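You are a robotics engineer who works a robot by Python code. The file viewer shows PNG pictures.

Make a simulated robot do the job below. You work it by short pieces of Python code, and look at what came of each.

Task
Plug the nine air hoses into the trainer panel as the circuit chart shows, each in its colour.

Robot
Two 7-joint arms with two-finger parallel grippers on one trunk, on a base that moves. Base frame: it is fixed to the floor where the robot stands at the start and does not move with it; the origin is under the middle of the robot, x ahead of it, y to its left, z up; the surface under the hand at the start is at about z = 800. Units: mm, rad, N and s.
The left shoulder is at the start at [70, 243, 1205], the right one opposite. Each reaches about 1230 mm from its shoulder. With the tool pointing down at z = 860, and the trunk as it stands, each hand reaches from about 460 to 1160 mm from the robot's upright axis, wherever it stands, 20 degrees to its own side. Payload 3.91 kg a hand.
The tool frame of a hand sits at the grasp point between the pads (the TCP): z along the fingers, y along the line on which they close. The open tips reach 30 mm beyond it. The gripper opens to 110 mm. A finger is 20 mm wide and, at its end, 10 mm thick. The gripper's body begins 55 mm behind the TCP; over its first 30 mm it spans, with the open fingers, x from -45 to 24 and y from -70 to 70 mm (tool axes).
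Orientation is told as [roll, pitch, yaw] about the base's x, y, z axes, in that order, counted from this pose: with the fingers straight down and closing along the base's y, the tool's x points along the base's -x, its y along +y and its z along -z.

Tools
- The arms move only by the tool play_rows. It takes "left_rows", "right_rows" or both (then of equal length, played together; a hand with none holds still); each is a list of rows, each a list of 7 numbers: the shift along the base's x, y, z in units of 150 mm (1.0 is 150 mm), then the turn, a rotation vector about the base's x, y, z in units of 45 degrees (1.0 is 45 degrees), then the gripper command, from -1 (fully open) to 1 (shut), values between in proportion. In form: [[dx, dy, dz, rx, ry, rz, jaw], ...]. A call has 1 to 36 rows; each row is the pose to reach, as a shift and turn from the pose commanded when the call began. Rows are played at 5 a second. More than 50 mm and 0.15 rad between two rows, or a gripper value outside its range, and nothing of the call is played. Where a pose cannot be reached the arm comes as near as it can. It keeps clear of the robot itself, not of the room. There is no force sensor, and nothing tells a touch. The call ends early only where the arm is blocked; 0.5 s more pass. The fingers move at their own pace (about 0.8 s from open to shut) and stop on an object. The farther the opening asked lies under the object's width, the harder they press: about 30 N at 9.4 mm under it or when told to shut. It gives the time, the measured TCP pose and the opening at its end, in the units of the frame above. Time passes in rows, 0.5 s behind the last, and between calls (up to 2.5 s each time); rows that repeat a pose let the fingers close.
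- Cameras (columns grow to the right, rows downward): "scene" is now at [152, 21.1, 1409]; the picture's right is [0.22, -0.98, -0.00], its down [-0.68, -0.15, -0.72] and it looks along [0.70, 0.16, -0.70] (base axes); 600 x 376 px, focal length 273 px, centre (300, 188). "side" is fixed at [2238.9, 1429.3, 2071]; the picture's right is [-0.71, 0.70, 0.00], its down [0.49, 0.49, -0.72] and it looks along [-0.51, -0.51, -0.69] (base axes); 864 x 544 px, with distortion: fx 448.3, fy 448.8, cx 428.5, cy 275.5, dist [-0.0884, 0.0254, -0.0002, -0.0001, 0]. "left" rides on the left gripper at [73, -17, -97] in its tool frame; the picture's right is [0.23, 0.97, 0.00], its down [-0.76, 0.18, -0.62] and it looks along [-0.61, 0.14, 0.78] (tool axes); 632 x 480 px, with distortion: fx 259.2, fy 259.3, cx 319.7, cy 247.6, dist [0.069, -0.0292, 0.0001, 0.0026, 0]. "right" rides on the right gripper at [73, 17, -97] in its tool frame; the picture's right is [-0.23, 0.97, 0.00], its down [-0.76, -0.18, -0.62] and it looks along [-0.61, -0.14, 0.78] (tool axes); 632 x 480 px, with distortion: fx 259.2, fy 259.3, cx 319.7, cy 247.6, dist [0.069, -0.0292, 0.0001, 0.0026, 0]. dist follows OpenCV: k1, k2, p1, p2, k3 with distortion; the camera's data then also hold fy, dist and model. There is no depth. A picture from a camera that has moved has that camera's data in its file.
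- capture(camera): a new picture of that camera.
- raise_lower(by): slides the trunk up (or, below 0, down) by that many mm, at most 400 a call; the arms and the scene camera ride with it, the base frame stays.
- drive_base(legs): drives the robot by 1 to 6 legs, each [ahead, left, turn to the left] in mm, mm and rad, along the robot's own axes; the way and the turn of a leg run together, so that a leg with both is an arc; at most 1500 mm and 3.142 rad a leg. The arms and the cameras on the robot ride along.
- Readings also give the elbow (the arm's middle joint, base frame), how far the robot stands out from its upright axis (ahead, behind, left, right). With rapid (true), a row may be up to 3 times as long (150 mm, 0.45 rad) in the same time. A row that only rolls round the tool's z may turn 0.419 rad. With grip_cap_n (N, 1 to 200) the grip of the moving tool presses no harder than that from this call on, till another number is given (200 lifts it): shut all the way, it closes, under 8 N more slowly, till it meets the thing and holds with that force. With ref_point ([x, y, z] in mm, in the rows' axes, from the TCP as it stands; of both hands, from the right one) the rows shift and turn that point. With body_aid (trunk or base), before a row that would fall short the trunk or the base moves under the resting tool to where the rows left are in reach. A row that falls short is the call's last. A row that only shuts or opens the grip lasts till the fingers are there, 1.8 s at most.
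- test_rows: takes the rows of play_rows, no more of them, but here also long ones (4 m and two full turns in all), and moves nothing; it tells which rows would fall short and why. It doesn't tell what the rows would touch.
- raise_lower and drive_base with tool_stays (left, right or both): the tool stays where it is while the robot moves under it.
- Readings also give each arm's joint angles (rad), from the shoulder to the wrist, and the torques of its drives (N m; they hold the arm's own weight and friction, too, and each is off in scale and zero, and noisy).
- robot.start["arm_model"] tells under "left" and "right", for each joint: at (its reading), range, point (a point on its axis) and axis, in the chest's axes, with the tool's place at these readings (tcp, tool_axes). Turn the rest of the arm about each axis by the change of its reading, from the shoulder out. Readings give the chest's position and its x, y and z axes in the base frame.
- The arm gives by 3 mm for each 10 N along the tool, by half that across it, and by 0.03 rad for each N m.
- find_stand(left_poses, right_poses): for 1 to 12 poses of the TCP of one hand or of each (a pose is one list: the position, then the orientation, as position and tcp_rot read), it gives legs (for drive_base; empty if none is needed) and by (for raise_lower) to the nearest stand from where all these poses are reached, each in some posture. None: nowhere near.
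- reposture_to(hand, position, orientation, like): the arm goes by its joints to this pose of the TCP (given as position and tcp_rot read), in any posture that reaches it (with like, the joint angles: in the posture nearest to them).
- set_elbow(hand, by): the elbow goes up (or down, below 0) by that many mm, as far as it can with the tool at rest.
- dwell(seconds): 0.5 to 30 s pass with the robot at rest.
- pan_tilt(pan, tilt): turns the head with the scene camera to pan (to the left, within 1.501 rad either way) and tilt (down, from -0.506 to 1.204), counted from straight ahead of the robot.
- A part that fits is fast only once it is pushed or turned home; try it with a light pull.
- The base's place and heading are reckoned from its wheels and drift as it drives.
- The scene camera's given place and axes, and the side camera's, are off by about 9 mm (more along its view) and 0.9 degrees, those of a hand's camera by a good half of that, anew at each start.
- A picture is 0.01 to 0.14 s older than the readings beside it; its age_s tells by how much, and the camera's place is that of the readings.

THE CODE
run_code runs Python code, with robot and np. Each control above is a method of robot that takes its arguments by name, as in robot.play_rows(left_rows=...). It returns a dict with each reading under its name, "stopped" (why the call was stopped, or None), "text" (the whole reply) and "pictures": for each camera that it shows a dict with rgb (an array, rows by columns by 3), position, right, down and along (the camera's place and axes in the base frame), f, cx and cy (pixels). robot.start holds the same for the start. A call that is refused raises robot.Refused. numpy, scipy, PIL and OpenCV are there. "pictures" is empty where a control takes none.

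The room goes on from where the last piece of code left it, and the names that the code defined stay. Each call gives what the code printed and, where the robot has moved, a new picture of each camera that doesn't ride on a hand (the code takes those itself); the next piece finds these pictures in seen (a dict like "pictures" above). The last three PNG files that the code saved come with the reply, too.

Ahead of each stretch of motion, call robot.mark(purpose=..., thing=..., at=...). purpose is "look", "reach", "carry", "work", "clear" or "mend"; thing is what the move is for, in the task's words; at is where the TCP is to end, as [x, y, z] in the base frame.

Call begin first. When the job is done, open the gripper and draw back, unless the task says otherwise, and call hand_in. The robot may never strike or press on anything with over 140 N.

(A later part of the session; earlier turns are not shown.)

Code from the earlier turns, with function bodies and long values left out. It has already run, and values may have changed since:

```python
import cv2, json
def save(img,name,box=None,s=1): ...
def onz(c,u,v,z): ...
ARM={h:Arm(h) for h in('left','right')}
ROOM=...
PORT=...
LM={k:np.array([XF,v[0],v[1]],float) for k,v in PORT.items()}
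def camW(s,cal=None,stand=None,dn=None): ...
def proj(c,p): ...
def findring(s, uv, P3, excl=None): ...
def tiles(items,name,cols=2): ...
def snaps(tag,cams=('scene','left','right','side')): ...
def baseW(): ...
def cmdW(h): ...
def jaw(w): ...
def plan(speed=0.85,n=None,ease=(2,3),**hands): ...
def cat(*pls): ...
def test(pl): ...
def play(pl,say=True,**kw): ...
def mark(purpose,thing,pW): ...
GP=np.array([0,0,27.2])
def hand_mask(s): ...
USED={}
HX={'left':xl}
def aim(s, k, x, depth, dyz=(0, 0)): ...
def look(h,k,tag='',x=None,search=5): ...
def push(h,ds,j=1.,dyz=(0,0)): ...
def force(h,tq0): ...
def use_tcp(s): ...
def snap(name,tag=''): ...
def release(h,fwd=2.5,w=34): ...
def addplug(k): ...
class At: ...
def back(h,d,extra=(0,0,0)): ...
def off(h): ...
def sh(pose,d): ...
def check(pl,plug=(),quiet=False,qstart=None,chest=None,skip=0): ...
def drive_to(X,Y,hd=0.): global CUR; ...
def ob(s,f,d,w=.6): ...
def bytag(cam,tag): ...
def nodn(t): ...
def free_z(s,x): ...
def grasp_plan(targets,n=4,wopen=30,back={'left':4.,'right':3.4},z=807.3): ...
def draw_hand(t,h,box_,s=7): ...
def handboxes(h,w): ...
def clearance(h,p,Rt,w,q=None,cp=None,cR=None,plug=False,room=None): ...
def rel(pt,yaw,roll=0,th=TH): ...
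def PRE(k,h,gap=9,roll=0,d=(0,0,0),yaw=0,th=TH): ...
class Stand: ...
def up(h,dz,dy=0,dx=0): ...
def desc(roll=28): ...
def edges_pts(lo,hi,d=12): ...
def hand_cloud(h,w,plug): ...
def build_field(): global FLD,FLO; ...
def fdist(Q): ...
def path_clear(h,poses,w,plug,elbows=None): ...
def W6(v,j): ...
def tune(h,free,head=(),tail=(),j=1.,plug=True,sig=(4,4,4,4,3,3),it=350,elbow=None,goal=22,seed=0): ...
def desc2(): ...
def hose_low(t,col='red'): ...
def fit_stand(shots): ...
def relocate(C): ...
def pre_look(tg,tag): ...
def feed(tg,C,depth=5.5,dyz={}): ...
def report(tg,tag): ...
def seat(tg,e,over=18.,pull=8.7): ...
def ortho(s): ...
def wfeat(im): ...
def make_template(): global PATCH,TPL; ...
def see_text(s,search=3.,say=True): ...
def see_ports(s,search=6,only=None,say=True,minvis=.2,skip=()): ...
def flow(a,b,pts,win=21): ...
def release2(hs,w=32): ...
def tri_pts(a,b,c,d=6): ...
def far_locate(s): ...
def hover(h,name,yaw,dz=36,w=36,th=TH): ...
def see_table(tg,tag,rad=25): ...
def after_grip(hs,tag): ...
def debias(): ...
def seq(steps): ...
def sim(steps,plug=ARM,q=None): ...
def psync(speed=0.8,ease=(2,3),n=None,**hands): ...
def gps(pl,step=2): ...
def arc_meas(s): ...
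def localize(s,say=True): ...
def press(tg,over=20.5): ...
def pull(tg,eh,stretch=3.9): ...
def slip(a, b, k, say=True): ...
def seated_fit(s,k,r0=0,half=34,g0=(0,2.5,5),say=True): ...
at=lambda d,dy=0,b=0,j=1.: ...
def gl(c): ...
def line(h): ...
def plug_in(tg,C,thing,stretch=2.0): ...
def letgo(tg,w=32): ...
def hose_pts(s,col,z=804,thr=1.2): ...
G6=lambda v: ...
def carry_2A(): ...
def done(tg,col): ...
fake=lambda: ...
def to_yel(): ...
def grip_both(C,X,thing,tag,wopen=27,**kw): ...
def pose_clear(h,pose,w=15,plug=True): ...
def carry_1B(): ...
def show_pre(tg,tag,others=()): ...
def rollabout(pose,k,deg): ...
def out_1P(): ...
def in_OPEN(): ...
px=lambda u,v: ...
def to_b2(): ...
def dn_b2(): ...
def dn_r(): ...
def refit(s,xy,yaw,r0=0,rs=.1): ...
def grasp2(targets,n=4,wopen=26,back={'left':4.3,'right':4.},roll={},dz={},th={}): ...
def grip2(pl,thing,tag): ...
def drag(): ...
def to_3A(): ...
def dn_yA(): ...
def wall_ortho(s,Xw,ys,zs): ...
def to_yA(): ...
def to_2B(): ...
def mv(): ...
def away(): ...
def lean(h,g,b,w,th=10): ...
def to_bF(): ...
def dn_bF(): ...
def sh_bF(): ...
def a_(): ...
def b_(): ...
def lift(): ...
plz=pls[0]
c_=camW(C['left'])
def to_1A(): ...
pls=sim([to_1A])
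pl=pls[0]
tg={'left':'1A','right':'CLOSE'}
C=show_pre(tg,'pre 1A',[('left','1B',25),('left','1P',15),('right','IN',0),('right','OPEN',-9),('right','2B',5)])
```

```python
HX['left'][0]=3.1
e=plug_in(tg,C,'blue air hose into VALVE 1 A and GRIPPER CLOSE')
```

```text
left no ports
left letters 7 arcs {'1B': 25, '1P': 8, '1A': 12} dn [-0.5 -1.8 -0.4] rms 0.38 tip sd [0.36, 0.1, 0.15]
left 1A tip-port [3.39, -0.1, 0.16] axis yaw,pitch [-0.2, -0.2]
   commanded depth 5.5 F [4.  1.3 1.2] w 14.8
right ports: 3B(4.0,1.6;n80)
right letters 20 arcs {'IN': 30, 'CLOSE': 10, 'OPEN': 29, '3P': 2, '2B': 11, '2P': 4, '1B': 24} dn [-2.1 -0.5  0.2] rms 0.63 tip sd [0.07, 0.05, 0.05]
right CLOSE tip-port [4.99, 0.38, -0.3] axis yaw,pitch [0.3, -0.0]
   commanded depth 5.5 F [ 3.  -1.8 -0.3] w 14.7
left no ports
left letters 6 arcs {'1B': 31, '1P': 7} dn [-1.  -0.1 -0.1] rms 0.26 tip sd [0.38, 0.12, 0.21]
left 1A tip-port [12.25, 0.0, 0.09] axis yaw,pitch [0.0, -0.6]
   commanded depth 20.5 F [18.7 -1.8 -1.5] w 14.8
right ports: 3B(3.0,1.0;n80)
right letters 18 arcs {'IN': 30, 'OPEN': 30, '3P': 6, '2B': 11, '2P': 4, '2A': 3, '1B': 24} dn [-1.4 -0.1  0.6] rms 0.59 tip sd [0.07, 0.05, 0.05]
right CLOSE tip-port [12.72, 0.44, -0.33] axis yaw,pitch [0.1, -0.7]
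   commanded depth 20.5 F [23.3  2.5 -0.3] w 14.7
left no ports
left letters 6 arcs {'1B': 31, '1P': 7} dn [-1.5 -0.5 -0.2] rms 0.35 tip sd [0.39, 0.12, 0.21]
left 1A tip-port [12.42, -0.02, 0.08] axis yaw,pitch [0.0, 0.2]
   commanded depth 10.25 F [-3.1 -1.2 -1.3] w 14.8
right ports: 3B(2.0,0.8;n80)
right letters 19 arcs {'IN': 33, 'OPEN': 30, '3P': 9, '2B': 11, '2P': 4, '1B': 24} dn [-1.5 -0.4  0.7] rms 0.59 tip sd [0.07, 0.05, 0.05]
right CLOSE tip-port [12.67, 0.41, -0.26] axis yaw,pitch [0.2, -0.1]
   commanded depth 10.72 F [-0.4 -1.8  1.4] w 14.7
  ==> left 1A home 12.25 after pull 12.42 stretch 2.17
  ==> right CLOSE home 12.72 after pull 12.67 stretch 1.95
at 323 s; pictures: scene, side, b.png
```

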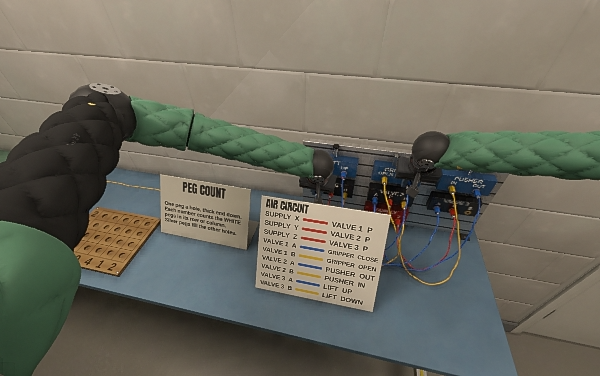

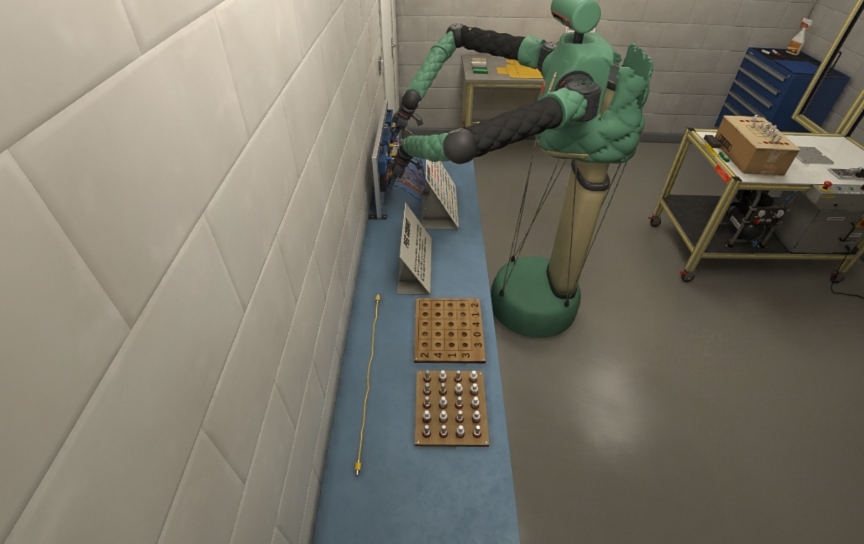

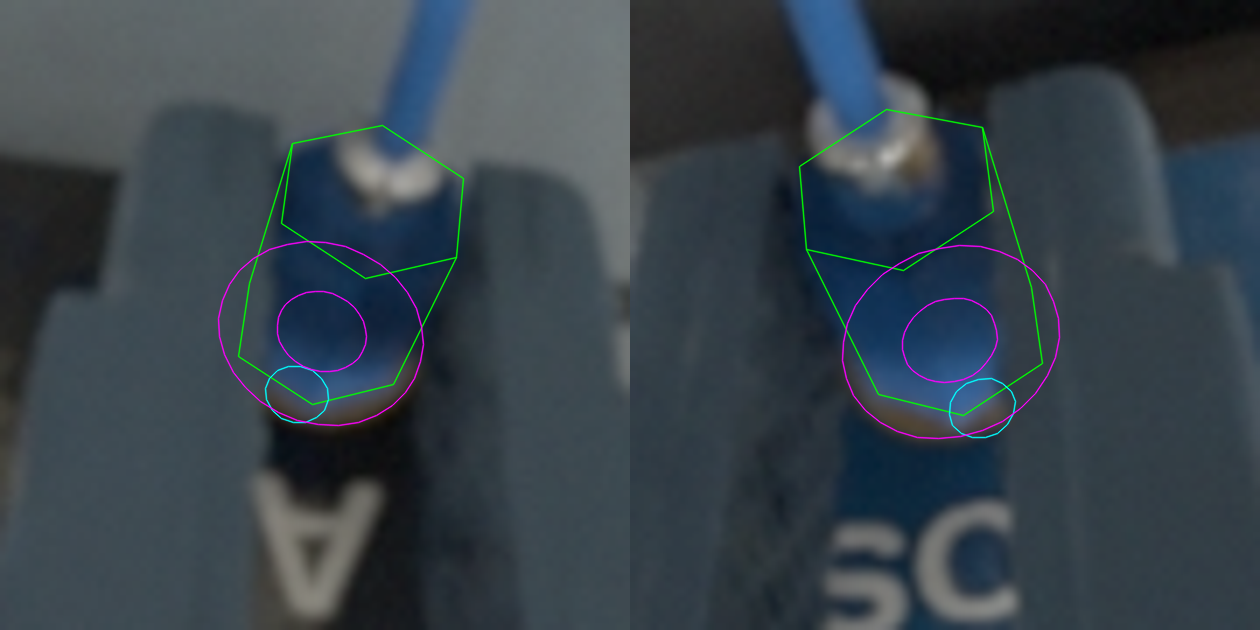

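```python
done(tg,'blu');J=jaw(28)
# rough course of the PUSHER OUT hose
t_=np.linspace(0,1,30)[:,None];P0_,P1_,P2_=np.array([742,340,1037.]),np.array([640,335,1030.]),np.array([575,350,900.])
ROOM['hose']=(1-t_)**2*P0_+2*t_*(1-t_)*P1_+t_**2*P2_
def away():
    return psync(left=[(*up('left',17,0,-4),J),W6([748,836,973,12,0,25],J),W6([732,866,990,38,-2,24],J),W6([712,905,1070,58,0,21],J),W6([685,975,1140,78,0,18],jaw(32)),W6([675,1025,1155,88,0,18],jaw(34))],
                 right=[(*back('right',18),J),(*back('right',34),J),W6([722,536,1100,-8,0,24],J),W6([700,490,1135,-38,0,22],J),W6([680,420,1155,-70,0,19],jaw(32)),W6([675,370,1155,-88,0,18],jaw(34))],ease=(1,2))
pls=sim([lambda:letgo(tg,28),away],plug=())
for r in pls[1]['left'][:10]: print((r[0]+r[1]@GP).round(),pose_clear('left',r,28,False))
plz=cat(*pls);qs=check(plz,quiet=True);gR,gL=LM['yelBR'],LM['yelBL']
def to_yB(): return plan(left=[W6([762,gL[1]-4,1000,90,0,22],jaw(34)),hover('left','yelBL',90)],right=[W6([762,gR[1]+4,1000,-90,0,22],jaw(34)),hover('right','yelBR',-90)])
def dn_yB(): return plan(left=[hover('left','yelBL',90,0)],right=[hover('right','yelBR',-90,0)])
def lift(): return psync(left=[(*up('left',50,-8),1.),G6([760,2045,1010,88,0,22]),G6([745,2030,1190,82,0,16])],right=[(*up('right',50,8),1.),G6([760,1425,1010,-88,0,22]),G6([745,1440,1190,-82,0,16])])
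with Stand(plz,qs,-10,1730):
    p2=sim([to_yB,dn_yB,lift],plug=());plz2=cat(*p2);qs2=check(plz2,quiet=True)
    for Yb in(560,):
      with Stand(plz2,qs2,-70,Yb):
        print([(cmdW(h)[0]+cmdW(h)[1]@GP).round() for h in ARM])
        for rl in(35,45,55,70):
            print('=== roll',rl,pose_clear('right',PRE('3B','right',8,rl)),pose_clear('right',PRE('3B','right',-12,rl),28,False))
            def to_3B(): return psync(left=[G6([695,845,1150,66,0,20]),G6([710,822,1090,48,0,24]),G6([720,812,1055,25,0,25]),G6([727,810,1042,7,0,25]),(*PRE('DOWN','left',9),1.)],
                              right=[G6([690,255,1120,-62,8,20]),G6([705,255,1030,-38,rl*.5,24]),G6([716,278,972,-18,rl*.85,25]),G6([726,312,948,-5,rl,25]),(*PRE('3B','right',9,rl),1.)])
            p3=sim([to_3B])
```

```text
step 0
left 3 rows, step 6 0 ikerr 0.0 jmargin 0.59 (3, 1) q [1.49, 0.57, -1.98, 1.73, 0.93, -1.08, 1.39] elbow [ 464. 1211. 1354.] | panel*:f1=0@0 plugs*:f1=0@0 panel:bulge=9@0 plugs:body=15@0 chart:cam=31@1
right 3 rows, step 6 0 ikerr 0.0 jmargin 0.61 (3, 1) q [1.61, 0.72, -1.96, 1.84, -2.1, 1.07, -1.81] elbow [ 437.  130. 1409.] | panel*:f1=0@0 plugs*:f1=0@0 panel:bulge=16@0
arm-arm 160 @ 0 plug sep max 298 end 298
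 step 1
left 21 rows, step 21 0.11 ikerr 0.0 jmargin 0.3 (6, 20) q [1.62, 0.9, -1.72, 1.87, 1.38, -1.71, 2.5] elbow [ 359. 1344. 1420.] | panel*:f1=6@0 plugs*:f1=6@0 chart:cam=14@1 panel:bulge=15@4 plugs:body=17@0
right 21 rows, step 18 0.11 ikerr 0.0 jmargin 0.36 (6, 20) q [1.72, 0.91, -1.85, 1.89, -1.72, 1.65, -0.63] elbow [ 364.   53. 1449.] | plugs*:f1=6@0 panel*:f2=7@0 panel:bulge=35@0
arm-arm 160 @ 0 plug sep max 655 end 655
[755. 821. 960.] {'f1-panel': 6, 'f2-panel': 6, 'f1-plugs': 6, 'f2-plugs': 8, 'g2-panel': 14, 'g1-panel': 14, 'bulge-panel': 16, 'body-plugs': 17, 'cam-chart': 19, 'g2-plugs': 23, 'g1-plugs': 25, 'body-panel': 30, 'bulge-plugs': 33}
[751. 828. 969.] {'f2-panel': 7, 'f1-panel': 11, 'f2-plugs': 12, 'cam-chart': 14, 'g2-panel': 15, 'bulge-panel': 16, 'f1-plugs': 18, 'g1-panel': 20, 'body-plugs': 26, 'body-panel': 29, 'g2-plugs': 33}
[748. 836. 973.] {'f2-panel': 9, 'cam-chart': 14, 'g2-panel': 14, 'f2-plugs': 15, 'bulge-panel': 16, 'f1-panel': 16, 'g1-panel': 23, 'f1-plugs': 26, 'body-panel': 26, 'body-plugs': 32}
[744. 843. 977.] {'f2-panel': 10, 'cam-chart': 15, 'bulge-panel': 16, 'g2-panel': 16, 'f2-plugs': 20, 'f1-panel': 22, 'body-panel': 24, 'g1-panel': 29, 'f1-plugs': 34}
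[741. 849. 980.] {'f2-panel': 12, 'bulge-panel': 15, 'g2-panel': 18, 'cam-chart': 19, 'body-panel': 21, 'f2-plugs': 23, 'f1-panel': 31}
[737. 856. 983.] {'f2-panel': 13, 'bulge-panel': 16, 'body-panel': 19, 'g2-panel': 20, 'cam-chart': 24, 'f2-plugs': 27}
[733. 864. 989.] {'f2-panel': 16, 'body-panel': 18, 'bulge-panel': 19, 'g2-panel': 20, 'cam-chart': 30, 'f2-plugs': 34}
[ 728.  874. 1001.] {'body-panel': 18, 'g2-panel': 21, 'f2-panel': 25, 'bulge-panel': 27}
[ 724.  881. 1019.] {'body-panel': 23, 'g2-panel': 26, 'f2-panel': 31}
[ 720.  888. 1036.] {'g2-panel': 33}
 step 0
left 11 rows, step 37 0.022 ikerr 0.0 jmargin 0.31 (6, 0) q [1.31, 0.71, -1.89, 1.55, 1.1, -1.44, 2.58] elbow [ 478. 2297. 1282.] | wall:body=50@10
right 11 rows, step 37 0.019 ikerr 0.0 jmargin 0.37 (6, 0) q [1.38, 0.68, -2.01, 1.55, -1.98, 1.39, -0.52] elbow [ 498. 1175. 1307.] | wall:body=49@10
arm-arm 341 @ 10 plug sep max 654 end 653
 step 1
left 4 rows, step 14 0.0 ikerr 0.0 jmargin 0.42 (7, 2) q [1.27, 0.68, -1.9, 1.5, 1.08, -1.4, 2.58] elbow [ 480. 2286. 1264.] | wall:body=50@1
right 4 rows, step 14 0.0 ikerr 0.0 jmargin 0.55 (3, 3) q [1.34, 0.65, -2.02, 1.5, -2.0, 1.35, -0.52] elbow [ 501. 1187. 1287.] | peg*:f2=49@3 wall:body=49@2 peg:fore=55@3
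arm-arm 341 @ 2 plug sep max 653 end 653
 step 2
left 13 rows, step 37 0.032 ikerr 0.0 jmargin 0.3 (6, 12) q [1.66, 0.88, -1.69, 1.88, 1.42, -1.71, 2.42] elbow [ 432. 2367. 1434.] | wall:body=50@0
right 13 rows, step 37 0.032 ikerr 0.0 jmargin 0.36 (6, 12) q [1.75, 0.86, -1.82, 1.89, -1.67, 1.65, -0.7] elbow [ 441. 1100. 1464.] | wall:body=49@0 peg*:f2=58@0
arm-arm 305 @ 12 plug sep max 648 end 589
[array([ 685.,  860., 1190.]), array([ 685.,  270., 1190.])]
=== roll 35 {'plug-panel': 7, 'body-hose': 9, 'body-plugs': 14, 'f1-panel': 25, 'f2-panel': 25, 'f1-plugs': 26, 'g1-hose': 32, 'plug-plugs': 32, 'g2-panel': 33, 'g1-panel': 33} {'f2-panel': 5, 'body-hose': 5, 'f1-panel': 5, 'body-plugs': 9, 'g1-panel': 13, 'g2-panel': 13, 'bulge-panel': 15, 'f1-plugs': 17, 'g1-plugs': 28, 'g1-hose': 29, 'body-panel': 29, 'bulge-plugs': 34}
 step 0
left 18 rows, step 17 0.108 ikerr 0.0 jmargin 0.3 (6, 0) q [1.57, 0.89, -1.9, 1.91, 1.03, -1.07, 1.21] elbow [ 371. 1199. 1393.] | panel*:plug=7@17 panel:bulge=40@17 plugs*:g2=42@17 chart:cam=45@17
right 18 rows, step 23 0.108 ikerr 0.0 jmargin 0.31 (3, 17) q [1.63, 0.88, -2.25, 1.78, -1.8, 0.21, -1.97] elbow [ 372.  -83. 1403.] | panel*:plug=7@17 hose:body=9@17 plugs:body=14@17 plugs*:f1=26@17 hose*:g1=31@17 panel:bulge=36@17
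arm-arm 305 @ 1 plug sep max 593 end 491
=== roll 45 {'plug-panel': 7, 'body-hose': 21, 'f1-panel': 25, 'f2-panel': 25, 'f1-plugs': 28, 'body-plugs': 30, 'plug-plugs': 32, 'g2-panel': 33, 'g1-panel': 33} {'f1-panel': 5, 'f2-panel': 5, 'g2-panel': 13, 'g1-panel': 13, 'body-hose': 19, 'f1-plugs': 20, 'body-plugs': 24, 'bulge-panel': 26, 'body-panel': 29}
 step 0
left 19 rows, step 15 0.105 ikerr 0.0 jmargin 0.3 (6, 0) q [1.57, 0.88, -1.9, 1.91, 1.03, -1.07, 1.21] elbow [ 371. 1199. 1393.] | panel*:plug=7@18 panel:bulge=40@18 plugs*:g2=42@18 chart:cam=45@18
right 19 rows, step 21 0.105 ikerr 0.0 jmargin 0.02 (3, 18) q [1.77, 0.78, -2.54, 1.74, -2.04, -0.16, -1.55] elbow [ 404.  -47. 1455.] | panel*:plug=7@18 hose:body=21@18 plugs*:f1=28@18 plugs:body=30@18 hose*:g1=41@18 panel:bulge=42@18
arm-arm 305 @ 1 plug sep max 593 end 490
=== roll 55 {'plug-panel': 7, 'f2-panel': 25, 'f1-panel': 25, 'f1-plugs': 30, 'plug-plugs': 32, 'g1-panel': 33, 'g2-panel': 33, 'body-hose': 34} {'f1-panel': 5, 'f2-panel': 5, 'g2-panel': 13, 'g1-panel': 13, 'f1-plugs': 23, 'body-panel': 31, 'body-hose': 33}
 step 0
left 19 rows, step 15 0.111 ikerr 0.0 jmargin 0.3 (6, 0) q [1.57, 0.88, -1.9, 1.91, 1.03, -1.07, 1.21] elbow [ 371. 1199. 1393.] | panel*:plug=7@18 panel:bulge=40@18 plugs*:g2=42@18 chart:cam=45@18
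right 19 rows, step 21 0.111 ikerr 0.0 jmargin 0.21 (3, 18) q [1.62, 0.88, -2.35, 1.7, -2.43, -0.26, -1.21] elbow [ 372.  -83. 1396.] | panel*:plug=8@18 plugs*:f1=30@18 hose:body=34@18 plugs:body=45@18 hose*:g1=50@18 panel:body=51@18
arm-arm 304 @ 1 plug sep max 593 end 490
=== roll 70 {'plug-panel': 7, 'f1-panel': 25, 'f2-panel': 25, 'plug-plugs': 32, 'g1-panel': 33, 'g2-panel': 33, 'f1-plugs': 34} {'f2-panel': 5, 'f1-panel': 6, 'g1-panel': 13, 'g2-panel': 13, 'f1-plugs': 29}
 step 0
left 21 rows, step 13 0.108 ikerr 0.0 jmargin 0.3 (6, 0) q [1.57, 0.88, -1.9, 1.91, 1.03, -1.07, 1.21] elbow [ 371. 1198. 1393.] | panel*:plug=7@20 panel:bulge=40@20 plugs*:g2=42@20 chart:cam=45@20
right 21 rows, step 21 0.108 ikerr 0.0 jmargin 0.0 (5, 15) q [1.22, 0.99, -1.85, 1.63, -2.86, -0.41, -0.85] elbow [ 310. -115. 1283.] | panel*:plug=7@20 plugs*:plug=32@20 hose:body=53@20 hose*:g1=59@20
arm-arm 304 @ 1 plug sep max 593 end 490
at 323 s; pictures: none, as the robot has not moved
```

```python
def mk3B(rl):
    return lambda: psync(left=[G6([695,830,1150,66,0,20]),G6([710,818,1090,48,0,24]),G6([720,812,1055,25,0,25]),G6([727,810,1042,7,0,25]),(*PRE('DOWN','left',9),1.)],
                              right=[G6([690,250,1120,-62,8,20]),G6([705,255,1030,-38,rl*.5,24]),G6([716,278,972,-18,rl*.85,25]),G6([726,312,948,-5,rl,25]),(*PRE('3B','right',9,rl),1.)])
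with Stand(plz,qs,-10,1730):
    for Xb,Yb in[(-70,450),(-150,450),(-150,530),(-200,500),(-70,680)]:
      with Stand(plz2,qs2,Xb,Yb):
        for rl in(40,):
            print('=== ',Xb,Yb,rl)
            p3=sim([mk3B(rl),lambda:{'left':[(*PRE('DOWN','left',-12),J)],'right':[(*PRE('3B','right',-12,rl),J)]}])
```

```text
===  -70 450 40
 step 0
left 18 rows, step 30 0.111 ikerr 0.0 jmargin 0.31 (6, 0) q [1.56, 1.04, -1.89, 1.88, 1.07, -1.0, 1.02] elbow [ 304. 1142. 1391.] | panel*:plug=7@17 panel:bulge=40@17 plugs*:g2=42@17 chart:cam=45@17
right 18 rows, step 36 0.111 ikerr 0.0 jmargin 0.37 (5, 11) q [1.57, 0.76, -2.19, 1.79, -2.26, 0.2, -1.41] elbow [ 419. -143. 1382.] | panel*:plug=7@17 hose:body=15@17 plugs:body=22@17 plugs*:f1=27@17 hose*:g1=37@17 panel:bulge=38@17
arm-arm 297 @ 2 plug sep max 589 end 491
 step 1
left 1 rows, step 21 0.0 ikerr 0.0 jmargin 0.68 (4, 0) q [1.56, 1.02, -1.88, 1.83, 1.1, -0.99, 0.99] elbow [ 316. 1133. 1391.] | panel*:plug=-1@0 panel:bulge=21@0 plugs*:g2=33@0 chart:cam=52@0
right 1 rows, step 21 0.0 ikerr 0.0 jmargin 0.32 (3, 0) q [1.61, 0.72, -2.24, 1.74, -2.21, 0.15, -1.43] elbow [ 434. -125. 1397.] | panel*:plug=-1@0 hose:body=12@0 plugs:body=16@0 plugs*:f1=18@0 panel:bulge=20@0 hose*:g1=35@0
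arm-arm 426 @ 0 plug sep max 491 end 491
===  -150 450 40
 step 0
left 19 rows, step 33 0.109 ikerr 0.0 jmargin 0.31 (6, 0) q [1.54, 0.94, -1.85, 1.68, 1.16, -0.97, 0.91] elbow [ 270. 1107. 1386.] | panel*:plug=7@18 panel:bulge=40@18 plugs*:g2=42@18 chart:cam=45@18
right 19 rows, step 35 0.109 ikerr 0.0 jmargin 0.0 (3, 18) q [1.78, 0.49, -2.56, 1.59, -1.67, -0.12, -1.72] elbow [ 409.  -28. 1474.] | panel*:plug=7@18 hose:body=15@18 plugs:body=22@18 plugs*:f1=27@18 hose*:g1=37@18 panel:bulge=38@18
arm-arm 297 @ 3 plug sep max 589 end 491
 step 1
left 1 rows, step 21 0.0 ikerr 0.0 jmargin 0.72 (3, 0) q [1.54, 0.91, -1.84, 1.62, 1.19, -0.96, 0.88] elbow [ 283. 1096. 1385.] | panel*:plug=-1@0 panel:bulge=21@0 plugs*:g2=33@0 chart:cam=52@0
right 1 rows, step 21 0.0 ikerr 0.0 jmargin 0.0 (3, 0) q [1.77, 0.46, -2.57, 1.53, -1.94, -0.13, -1.44] elbow [ 415.  -17. 1471.] | panel*:plug=-1@0 hose:body=12@0 plugs:body=16@0 plugs*:f1=18@0 panel:bulge=20@0 hose*:g1=35@0
arm-arm 426 @ 0 plug sep max 491 end 491
===  -150 530 40
 step 0
left 18 rows, step 32 0.11 ikerr 0.0 jmargin 0.31 (6, 0) q [1.55, 0.84, -1.86, 1.7, 1.12, -1.01, 1.04] elbow [ 310. 1150. 1387.] | panel*:plug=7@17 panel:bulge=40@17 plugs*:g2=42@17 chart:cam=45@17
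right 18 rows, step 34 0.11 ikerr 0.0 jmargin 0.38 (6, 0) q [1.46, 0.82, -2.01, 1.57, -1.28, 0.27, -2.51] elbow [ 317.  -84. 1346.] | panel*:plug=7@17 hose:body=15@17 plugs:body=22@17 plugs*:f1=27@17 hose*:g1=37@17 panel:bulge=38@17
arm-arm 296 @ 2 plug sep max 588 end 491
 step 1
left 1 rows, step 21 0.0 ikerr 0.0 jmargin 0.71 (3, 0) q [1.54, 0.81, -1.85, 1.64, 1.15, -1.0, 1.01] elbow [ 320. 1139. 1386.] | panel*:plug=-1@0 panel:bulge=21@0 plugs*:g2=33@0 chart:cam=52@0
right 1 rows, step 21 0.0 ikerr 0.0 jmargin 0.43 (7, 0) q [1.43, 0.8, -1.96, 1.52, -1.22, 0.31, -2.58] elbow [ 322.  -76. 1334.] | panel*:plug=-1@0 hose:body=12@0 plugs:body=16@0 plugs*:f1=18@0 panel:bulge=20@0 hose*:g1=35@0
arm-arm 426 @ 0 plug sep max 491 end 491
===  -200 500 40
 step 0
left 19 rows, step 35 0.111 ikerr 0.0 jmargin 0.3 (6, 0) q [1.53, 0.81, -1.83, 1.56, 1.19, -0.98, 0.91] elbow [ 270. 1109. 1380.] | panel*:plug=7@18 panel:bulge=40@18 plugs*:g2=42@18 chart:cam=45@18
right 19 rows, step 36 0.111 ikerr 0.0 jmargin 0.37 (6, 0) q [1.37, 0.74, -1.87, 1.44, -1.28, 0.36, -2.54] elbow [ 290.  -80. 1311.] | panel*:plug=7@18 hose:body=15@18 plugs:body=22@18 plugs*:f1=27@18 hose*:g1=37@18 panel:bulge=38@18
arm-arm 297 @ 3 plug sep max 589 end 491
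 step 1
left 1 rows, step 21 0.0 ikerr 0.0 jmargin 0.74 (3, 0) q [1.52, 0.78, -1.82, 1.5, 1.21, -0.97, 0.87] elbow [ 281. 1097. 1378.] | panel*:plug=-1@0 panel:bulge=21@0 plugs*:g2=33@0 chart:cam=52@0
right 1 rows, step 21 0.0 ikerr 0.0 jmargin 0.4 (7, 0) q [1.35, 0.71, -1.82, 1.38, -1.23, 0.4, -2.61] elbow [ 296.  -69. 1301.] | panel*:plug=-1@0 hose:body=12@0 plugs:body=16@0 plugs*:f1=18@0 panel:bulge=20@0 hose*:g1=35@0
arm-arm 426 @ 0 plug sep max 491 end 491
===  -70 680 40
 step 0
left 19 rows, step 37 0.112 ikerr 0.0 jmargin 0.3 (6, 1) q [1.57, 0.69, -1.91, 1.88, 1.01, -1.13, 1.38] elbow [ 442. 1239. 1396.] | panel*:plug=7@18 panel:bulge=40@18 plugs*:g2=42@18 chart:cam=45@18
right 19 rows, step 37 0.112 ikerr 0.0 jmargin 0.14 (7, 18) q [1.37, 1.11, -1.9, 1.69, -1.1, 0.36, -2.86] elbow [ 272.  -31. 1338.] | panel*:plug=7@18 hose:body=15@18 plugs:body=22@18 plugs*:f1=27@18 hose*:g1=37@18 panel:bulge=38@18
arm-arm 299 @ 4 plug sep max 589 end 491
 step 1
left 1 rows, step 21 0.0 ikerr 0.0 jmargin 0.66 (3, 0) q [1.57, 0.67, -1.9, 1.83, 1.04, -1.11, 1.35] elbow [ 448. 1231. 1396.] | panel*:plug=-1@0 panel:bulge=21@0 plugs*:g2=33@0 chart:cam=52@0
right 1 rows, step 21 0.0 ikerr 0.0 jmargin 0.11 (7, 0) q [1.35, 1.08, -1.88, 1.64, -1.06, 0.39, -2.89] elbow [ 284.  -23. 1333.] | panel*:plug=-1@0 hose:body=12@0 plugs:body=16@0 plugs*:f1=18@0 panel:bulge=20@0 hose*:g1=35@0
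arm-arm 426 @ 0 plug sep max 491 end 491
at 323 s; pictures: none, as the robot has not moved
```

```python
mark('clear','blue air hose in VALVE 1 A and GRIPPER CLOSE',pls[1]['left'][-1][0]);play(plz,say=False)
mark('reach','third yellow air hose',[690,2055,1180]);drive_to(-55,1730,baseW()[1])
C=snaps('stand yB')
far_locate(C['scene']);print(baseW())
pls=sim([to_yB],plug=())
if check.min>25:
    mark('reach','third yellow air hose',pls[0]['right'][-1][0]);play(pls[0])
    C,X=see_table({'left':('yel',gL,90),'right':('yel',gR,-90)},'hover yB')
```

```text
leg [28.119, 1031.144, 0.0]
base (array([ -53.7, 1758.1]), np.float64(0.019744330087644646)) stopped None
match 0.986
stand: base [ -54.2 1758.4] 0.5 moved [ -0.5   0.3 -10.9] max res 0.4 [[-0.0, 0.0, 0.0]]
match 0.987
stand: base [ -54.2 1758.6] 0.49 moved [ 0.   0.1 -0.3] max res 0.0 [[0.0, 0.0, -0.0]]
(array([ -54.2, 1758.6]), np.float64(0.008521240414462006))
 step 0
left 11 rows, step 39 0.021 ikerr 0.0 jmargin 0.31 (6, 0) q [1.31, 0.62, -1.88, 1.42, 1.13, -1.44, 2.53] elbow [ 457. 2283. 1276.] | wall:body=49@10
right 11 rows, step 39 0.019 ikerr 0.0 jmargin 0.37 (6, 0) q [1.39, 0.65, -2.0, 1.43, -1.95, 1.36, -0.62] elbow [ 459. 1210. 1305.] | wall:body=49@10
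arm-arm 341 @ 10 plug sep max 655 end 653
left grip pt [ 769.2 2063.2  842.8] read-cmd [ 0.1  1.2 -0.5] [-0. -5. -0.] w 35.8 q [1.312, 0.644, -1.866, 1.466, 1.11, -1.45, 2.548] elbow [ 450. 2292. 1279.]
right grip pt [ 769.1 1409.5  843.5] read-cmd [-0.7  1.1  0.2] [ 0. -2.  3.] w 35.7 q [1.396, 0.668, -1.998, 1.468, -1.965, 1.367, -0.602] elbow [ 451. 1202. 1311.]
left yel plug at [ 770.4 2065.6  808. ] yaw 89.9 roll -3 n 57 rms 0.52
right yel plug at [ 769.1 1404.8  808. ] yaw -91.9 roll -2 n 60 rms 0.43
at 340 s; pictures: scene, side, a.png, b.png
```

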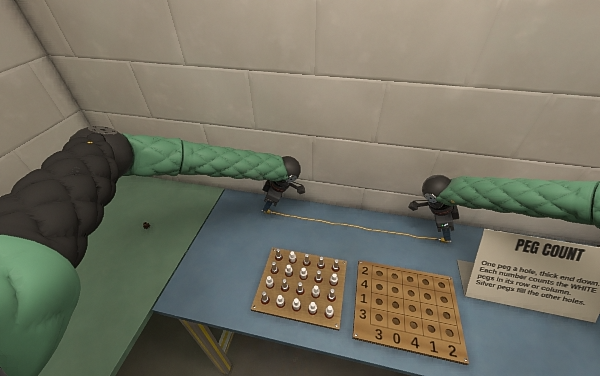

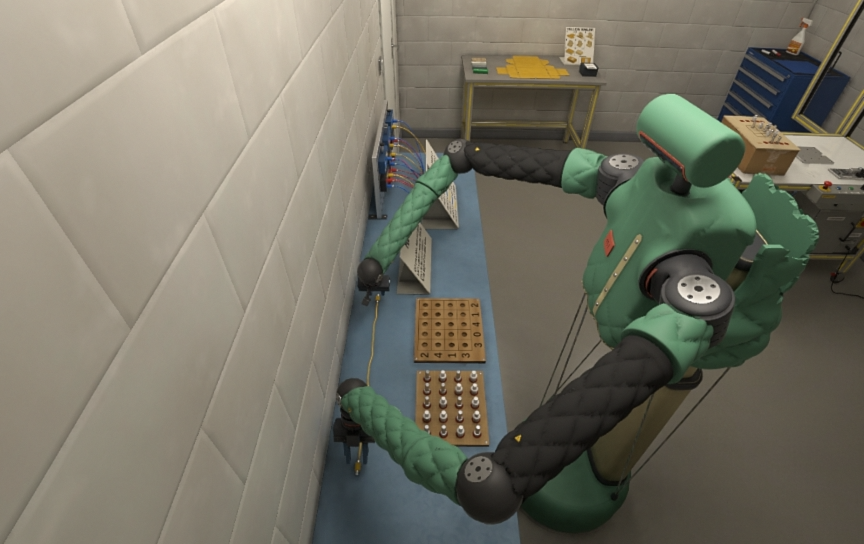

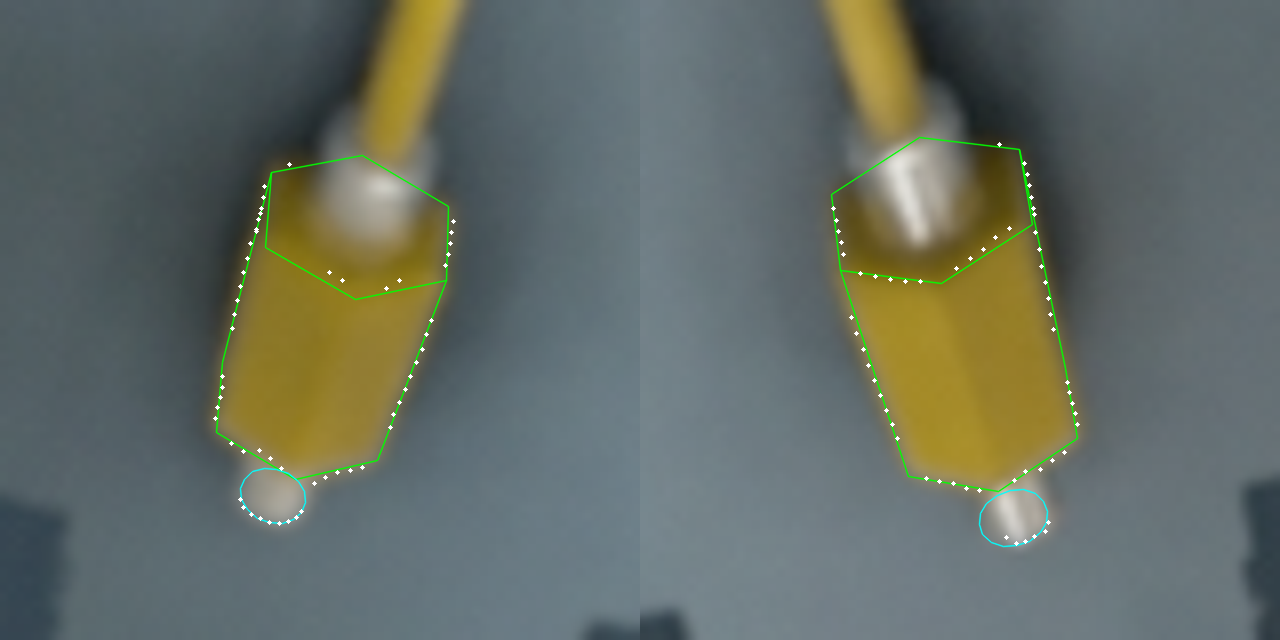

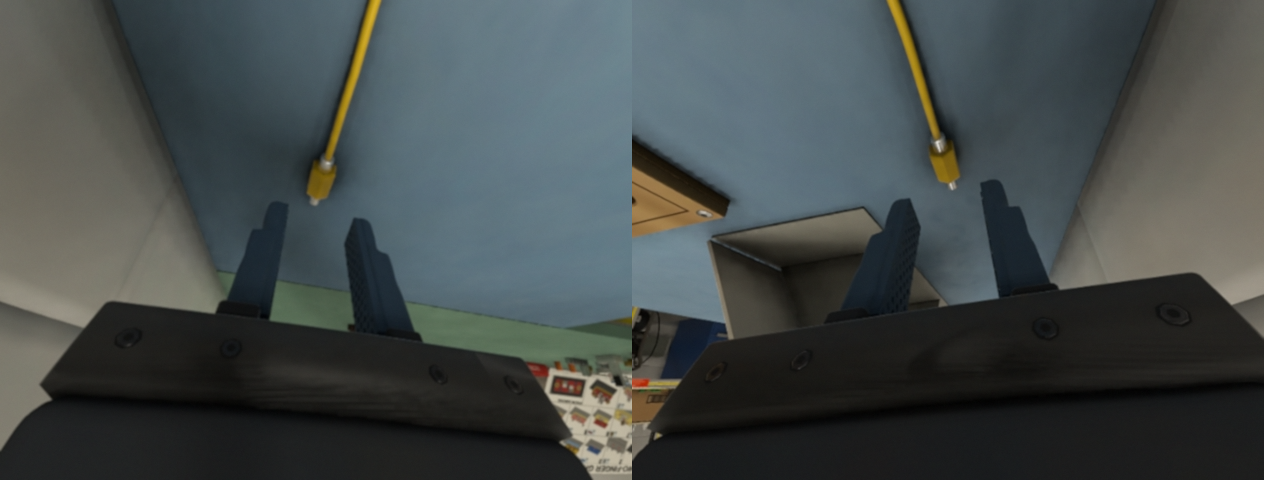

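```python
X['right'][3]=np.radians(-90.8)
pl=grasp2({h:(X[h],C[h]) for h in ARM},wopen=27,back={'left':4.8,'right':4.8});check(pl)
grip2(pl,'third yellow air hose','grip yB')
def lift(): return psync(left=[(*up('left',50,-8),1.),G6([772,2055,1010,88,0,22]),G6([778,2060,1195,82,0,16])],right=[(*up('right',50,8),1.),G6([775,1435,1010,-88,0,22]),G6([783,1470,1195,-82,0,16])])
pls=sim([lift]);plz=pls[0];qs=check(plz,quiet=True)
with Stand(plz,qs,-170,540,.0085):
    print([(cmdW(h)[0]+cmdW(h)[1]@GP).round() for h in ARM]);p3=sim([mk3B(40)])
```

```text
left 6 rows, step 14 0.002 ikerr 0.0 jmargin 0.48 (7, 0) q [1.27, 0.6, -1.87, 1.37, 1.11, -1.41, 2.52] elbow [ 459. 2270. 1253.] | wall:body=48@3
right 6 rows, step 14 0.007 ikerr 0.0 jmargin 0.56 (3, 3) q [1.34, 0.62, -2.0, 1.37, -1.96, 1.33, -0.61] elbow [ 463. 1222. 1283.] | wall:body=47@4 peg*:f2=52@3 peg:fore=58@3
arm-arm 339 @ 3 plug sep max 653 end 651
{'right': 14.8, 'left': 14.6}
right held: centre [4.71, -0.34, 1.62] yaw,pitch [ 1.5 -0. ] tip [27.7, 0.27, 1.62] n 32 rms 0.46
left held: centre [5.43, 0.78, 0.19] yaw,pitch [ 0. -0.] tip [28.43, 0.8, 0.17] n 30 rms 0.29
{'left': array([ 4.8,  0.4,  0. ,  0. , -0. ,  0. ]), 'right': array([ 5. , -0.1,  1.4,  0. , -0. ,  0. ])}
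 step 0
left 14 rows, step 34 0.03 ikerr 0.0 jmargin 0.31 (6, 13) q [1.65, 0.8, -1.68, 1.68, 1.41, -1.69, 2.29] elbow [ 419. 2357. 1433.] | wall:body=41@13
right 14 rows, step 34 0.029 ikerr 0.0 jmargin 0.37 (6, 13) q [1.74, 0.75, -1.8, 1.67, -1.66, 1.64, -0.81] elbow [ 435. 1166. 1464.] | wall:body=36@13
arm-arm 305 @ 13 plug sep max 646 end 590
[array([ 662.,  842., 1195.]), array([ 667.,  252., 1195.])]
 step 0
left 18 rows, step 17 0.11 ikerr 0.0 jmargin 0.32 (6, 0) q [1.54, 0.81, -1.85, 1.65, 1.14, -1.01, 1.01] elbow [ 299. 1144. 1383.] | panel*:plug=8@17 panel:bulge=42@17 plugs*:g2=43@17 chart:cam=46@16
right 18 rows, step 23 0.11 ikerr 0.0 jmargin 0.39 (6, 0) q [1.4, 0.81, -1.91, 1.52, -1.26, 0.34, -2.56] elbow [ 294.  -77. 1323.] | panel*:plug=8@17 hose:body=15@17 plugs:body=22@17 plugs*:f1=27@17 hose*:g1=36@17 panel:bulge=39@17
arm-arm 297 @ 2 plug sep max 589 end 491
at 342 s; pictures: scene, side, held.png
```

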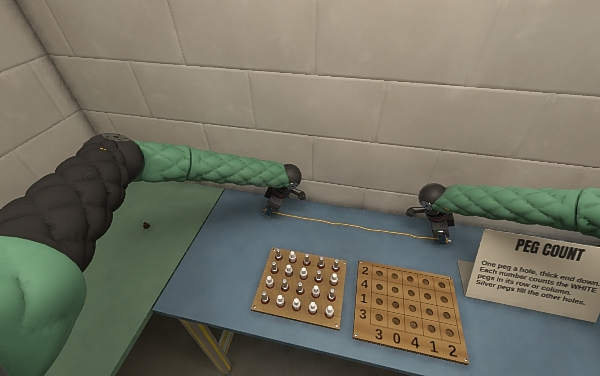

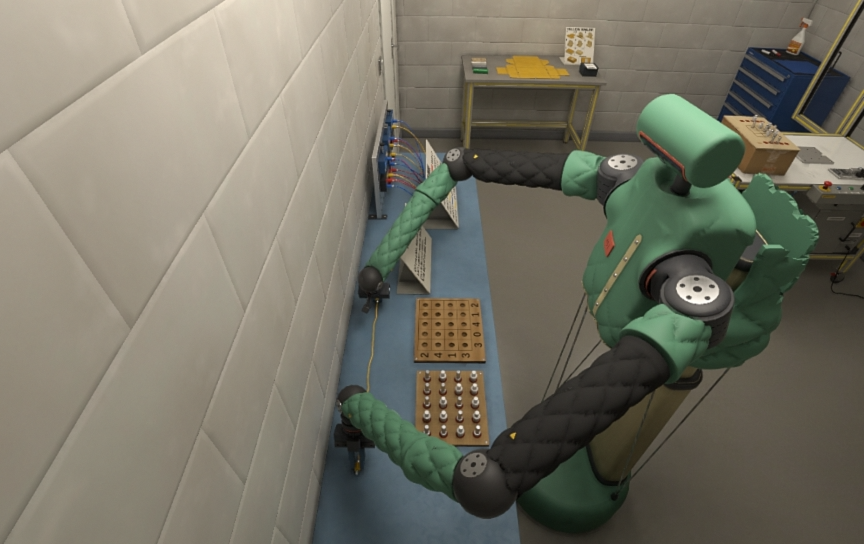

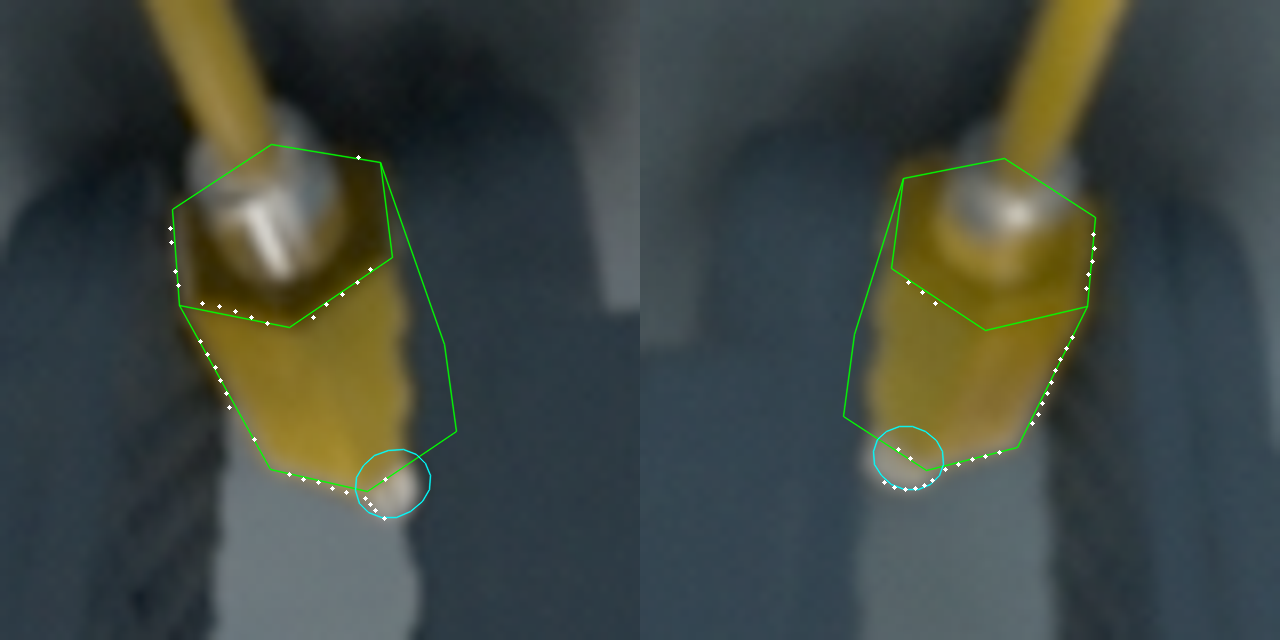

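```python
mark('carry','third yellow air hose to VALVE 3 B and LIFT DOWN',[665,842,1195]);play(plz,say=False);drive_to(-165,540,baseW()[1])
C=snaps('stand 3B')
try: relocate(C)
except Exception as ex: print('relocate',ex)
print(baseW(),[(cmdW(h)[0]+cmdW(h)[1]@GP).round() for h in ARM])
save(np.hstack([C['left']['rgb'],C['right']['rgb']]),'b.png')
im=cv2.resize(C['scene']['rgb'],None,fx=4,fy=4,interpolation=cv2.INTER_CUBIC)
for k in PORT:
    u,v=proj(camW(C['scene']),LM[k]-([0,0,0] if k not in USED else [11,0,0]))[0];cv2.circle(im,(int(u*4+1.5),int(v*4+1.5)),2,(255,0,255),-1)
save(im,'a.png',(800,320,2080,1280))
```

```text
leg [-121.2, -1217.308, 0.0]
base (array([-160.2,  561.4]), np.float64(0.030521240414462025)) stopped None
scene ports: DOWN(-3.1,-0.3)
stand: base [-160.3  554.3] 1.49 moved [-0.1 -7.1 -4.6] max res 0.2 [[-0.0, -0.0, -0.0]]
left no ports
right no ports
scene ports: DOWN(-0.0,-0.0)
stand: base [-160.4  554.3] 1.49 moved [-0. -0. -0.] max res 0.0 [[-0.0, -0.0, -0.0]]
(array([-160.4,  554.3]), np.float64(0.025938410598202233)) [array([ 669.,  884., 1195.]), array([ 691.,  293., 1194.])]
at 352 s; pictures: scene, side, b.png, a.png
```

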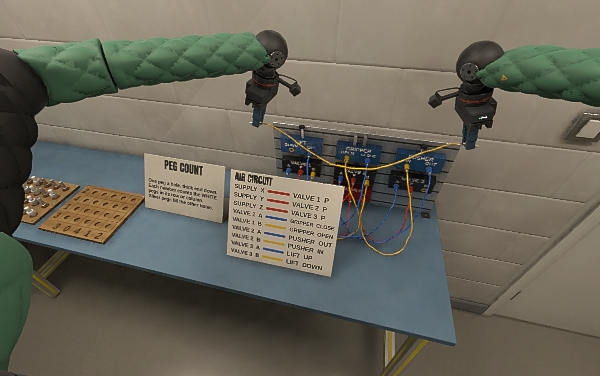

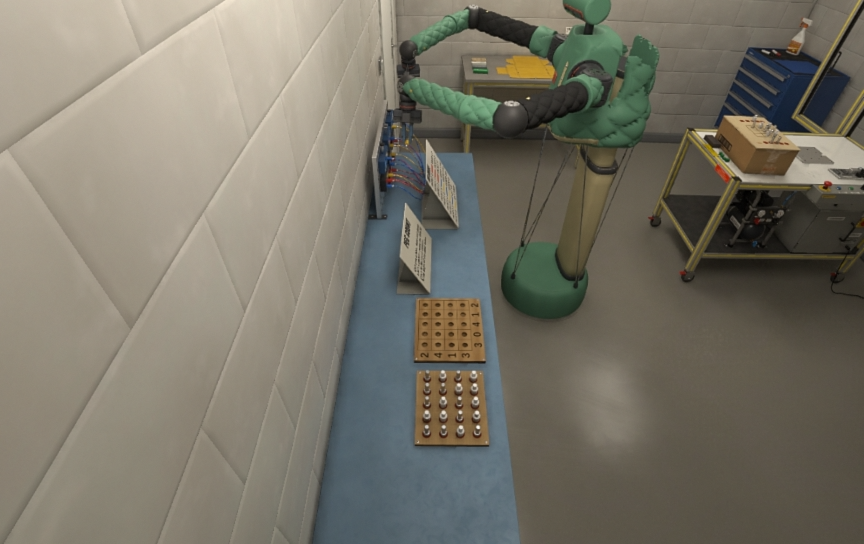

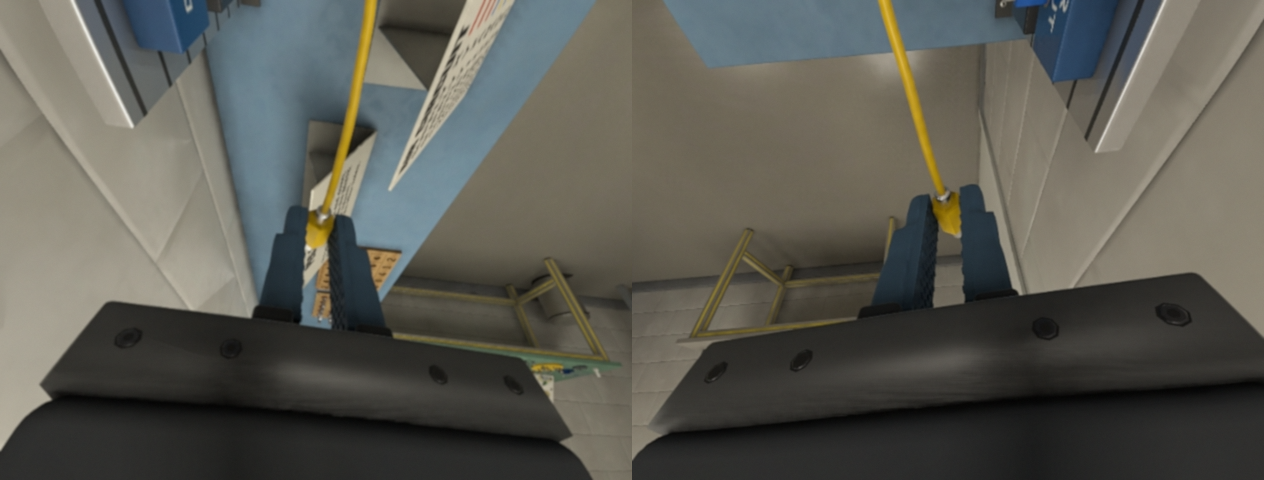

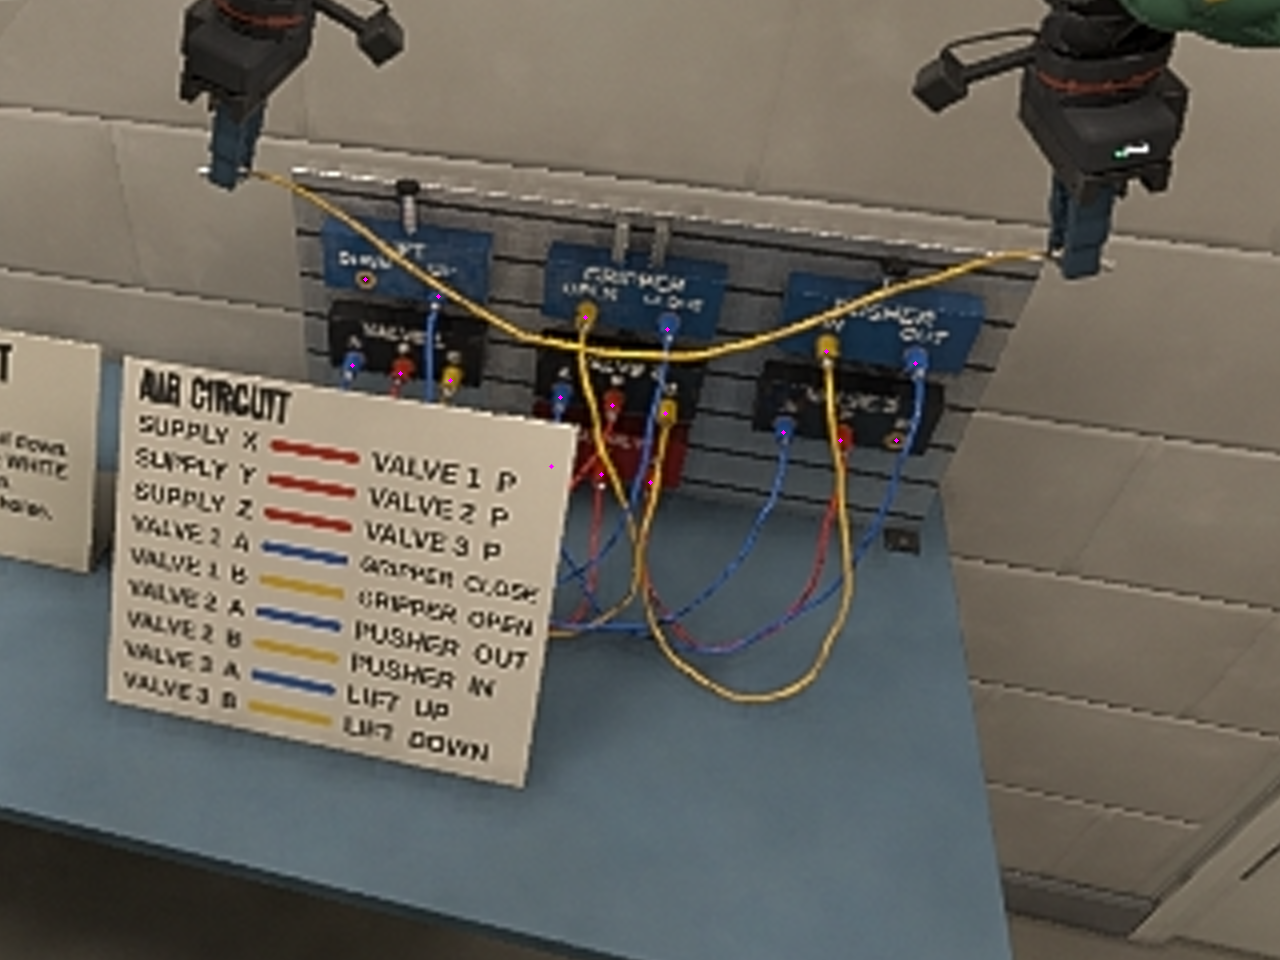

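```python
sc=C['scene'];uv=proj(camW(sc),LM['3B'])[0];r=findring(sc,uv,LM['3B'],hand_mask(sc));print(uv,r)
tiles([(sc['rgb'],(int(uv[0])-10,int(uv[1])-10,int(uv[0])+11,int(uv[1])+11),24)],'a.png',1)
c_=camW(C['left']);print('left check',onz(c_,390,189,1065),onz(c_,309,121,802),onz(c_,376,129,802))
c_=camW(C['right']);print('right check',onz(c_,1095-632,151,1135),onz(camW(bytag('right','stand 1A')),1068-632,242,1135),onz(camW(bytag('right','stand 3A')),1045-632,219,1135))
def to_3B(rl=40): return psync(left=[G6([690,845,1150,66,0,20]),G6([708,815,1090,48,0,24]),G6([720,806,1055,25,0,25]),G6([727,808,1042,7,0,25]),(*PRE('DOWN','left',10),1.)],
                              right=[G6([695,275,1120,-62,8,20]),G6([705,268,1030,-38,rl*.5,24]),G6([715,282,972,-18,rl*.85,25]),G6([724,313,948,-5,rl,25]),(*PRE('3B','right',11,rl),1.)])
pls=sim([to_3B]);test(pls[0]);gps(pls[0])
```

```text
[423.7 189.9] (array([424.1, 189.8,  10. ,   0.2]), np.float64(19.593608936195693), array([101.9,  93.8,  88.8]))
left check [ 589.   958.7 1065. ] [ 695.9 1037.3  802. ] [ 566.  1035.1  802. ]
right check [ 796.3  273.1 1135. ] [ 798.8  281.2 1135. ] [ 797.4  281.6 1135. ]
 step 0
left 18 rows, step 20 0.108 ikerr 0.0 jmargin 0.32 (6, 0) q [1.55, 0.77, -1.85, 1.68, 1.12, -1.03, 1.06] elbow [ 314. 1159. 1383.] | panel*:plug=9@17 plugs*:g2=40@13 panel:bulge=43@17 chart:cam=45@17
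right 18 rows, step 24 0.108 ikerr 0.0 jmargin 0.39 (6, 0) q [1.43, 0.89, -1.96, 1.58, -1.24, 0.31, -2.58] elbow [ 299.  -74. 1336.] | panel*:plug=10@17 hose:body=15@17 plugs:body=23@17 plugs*:f1=27@17 hose*:g1=36@17 panel:bulge=41@17
arm-arm 289 @ 3 plug sep max 589 end 491
every row is in reach
0 [[671, 879, 1191], [691, 290, 1186]]
2 [[683, 858, 1168], [693, 280, 1148]]
4 [[694, 838, 1139], [696, 273, 1104]]
6 [[702, 823, 1110], [701, 269, 1060]]
8 [[710, 813, 1085], [706, 268, 1021]]
10 [[716, 808, 1066], [711, 274, 990]]
12 [[721, 806, 1052], [716, 286, 967]]
14 [[726, 808, 1043], [722, 308, 950]]
16 [[731, 809, 1040], [730, 324, 944]]
at 352 s; pictures: scene, side, a.png
```

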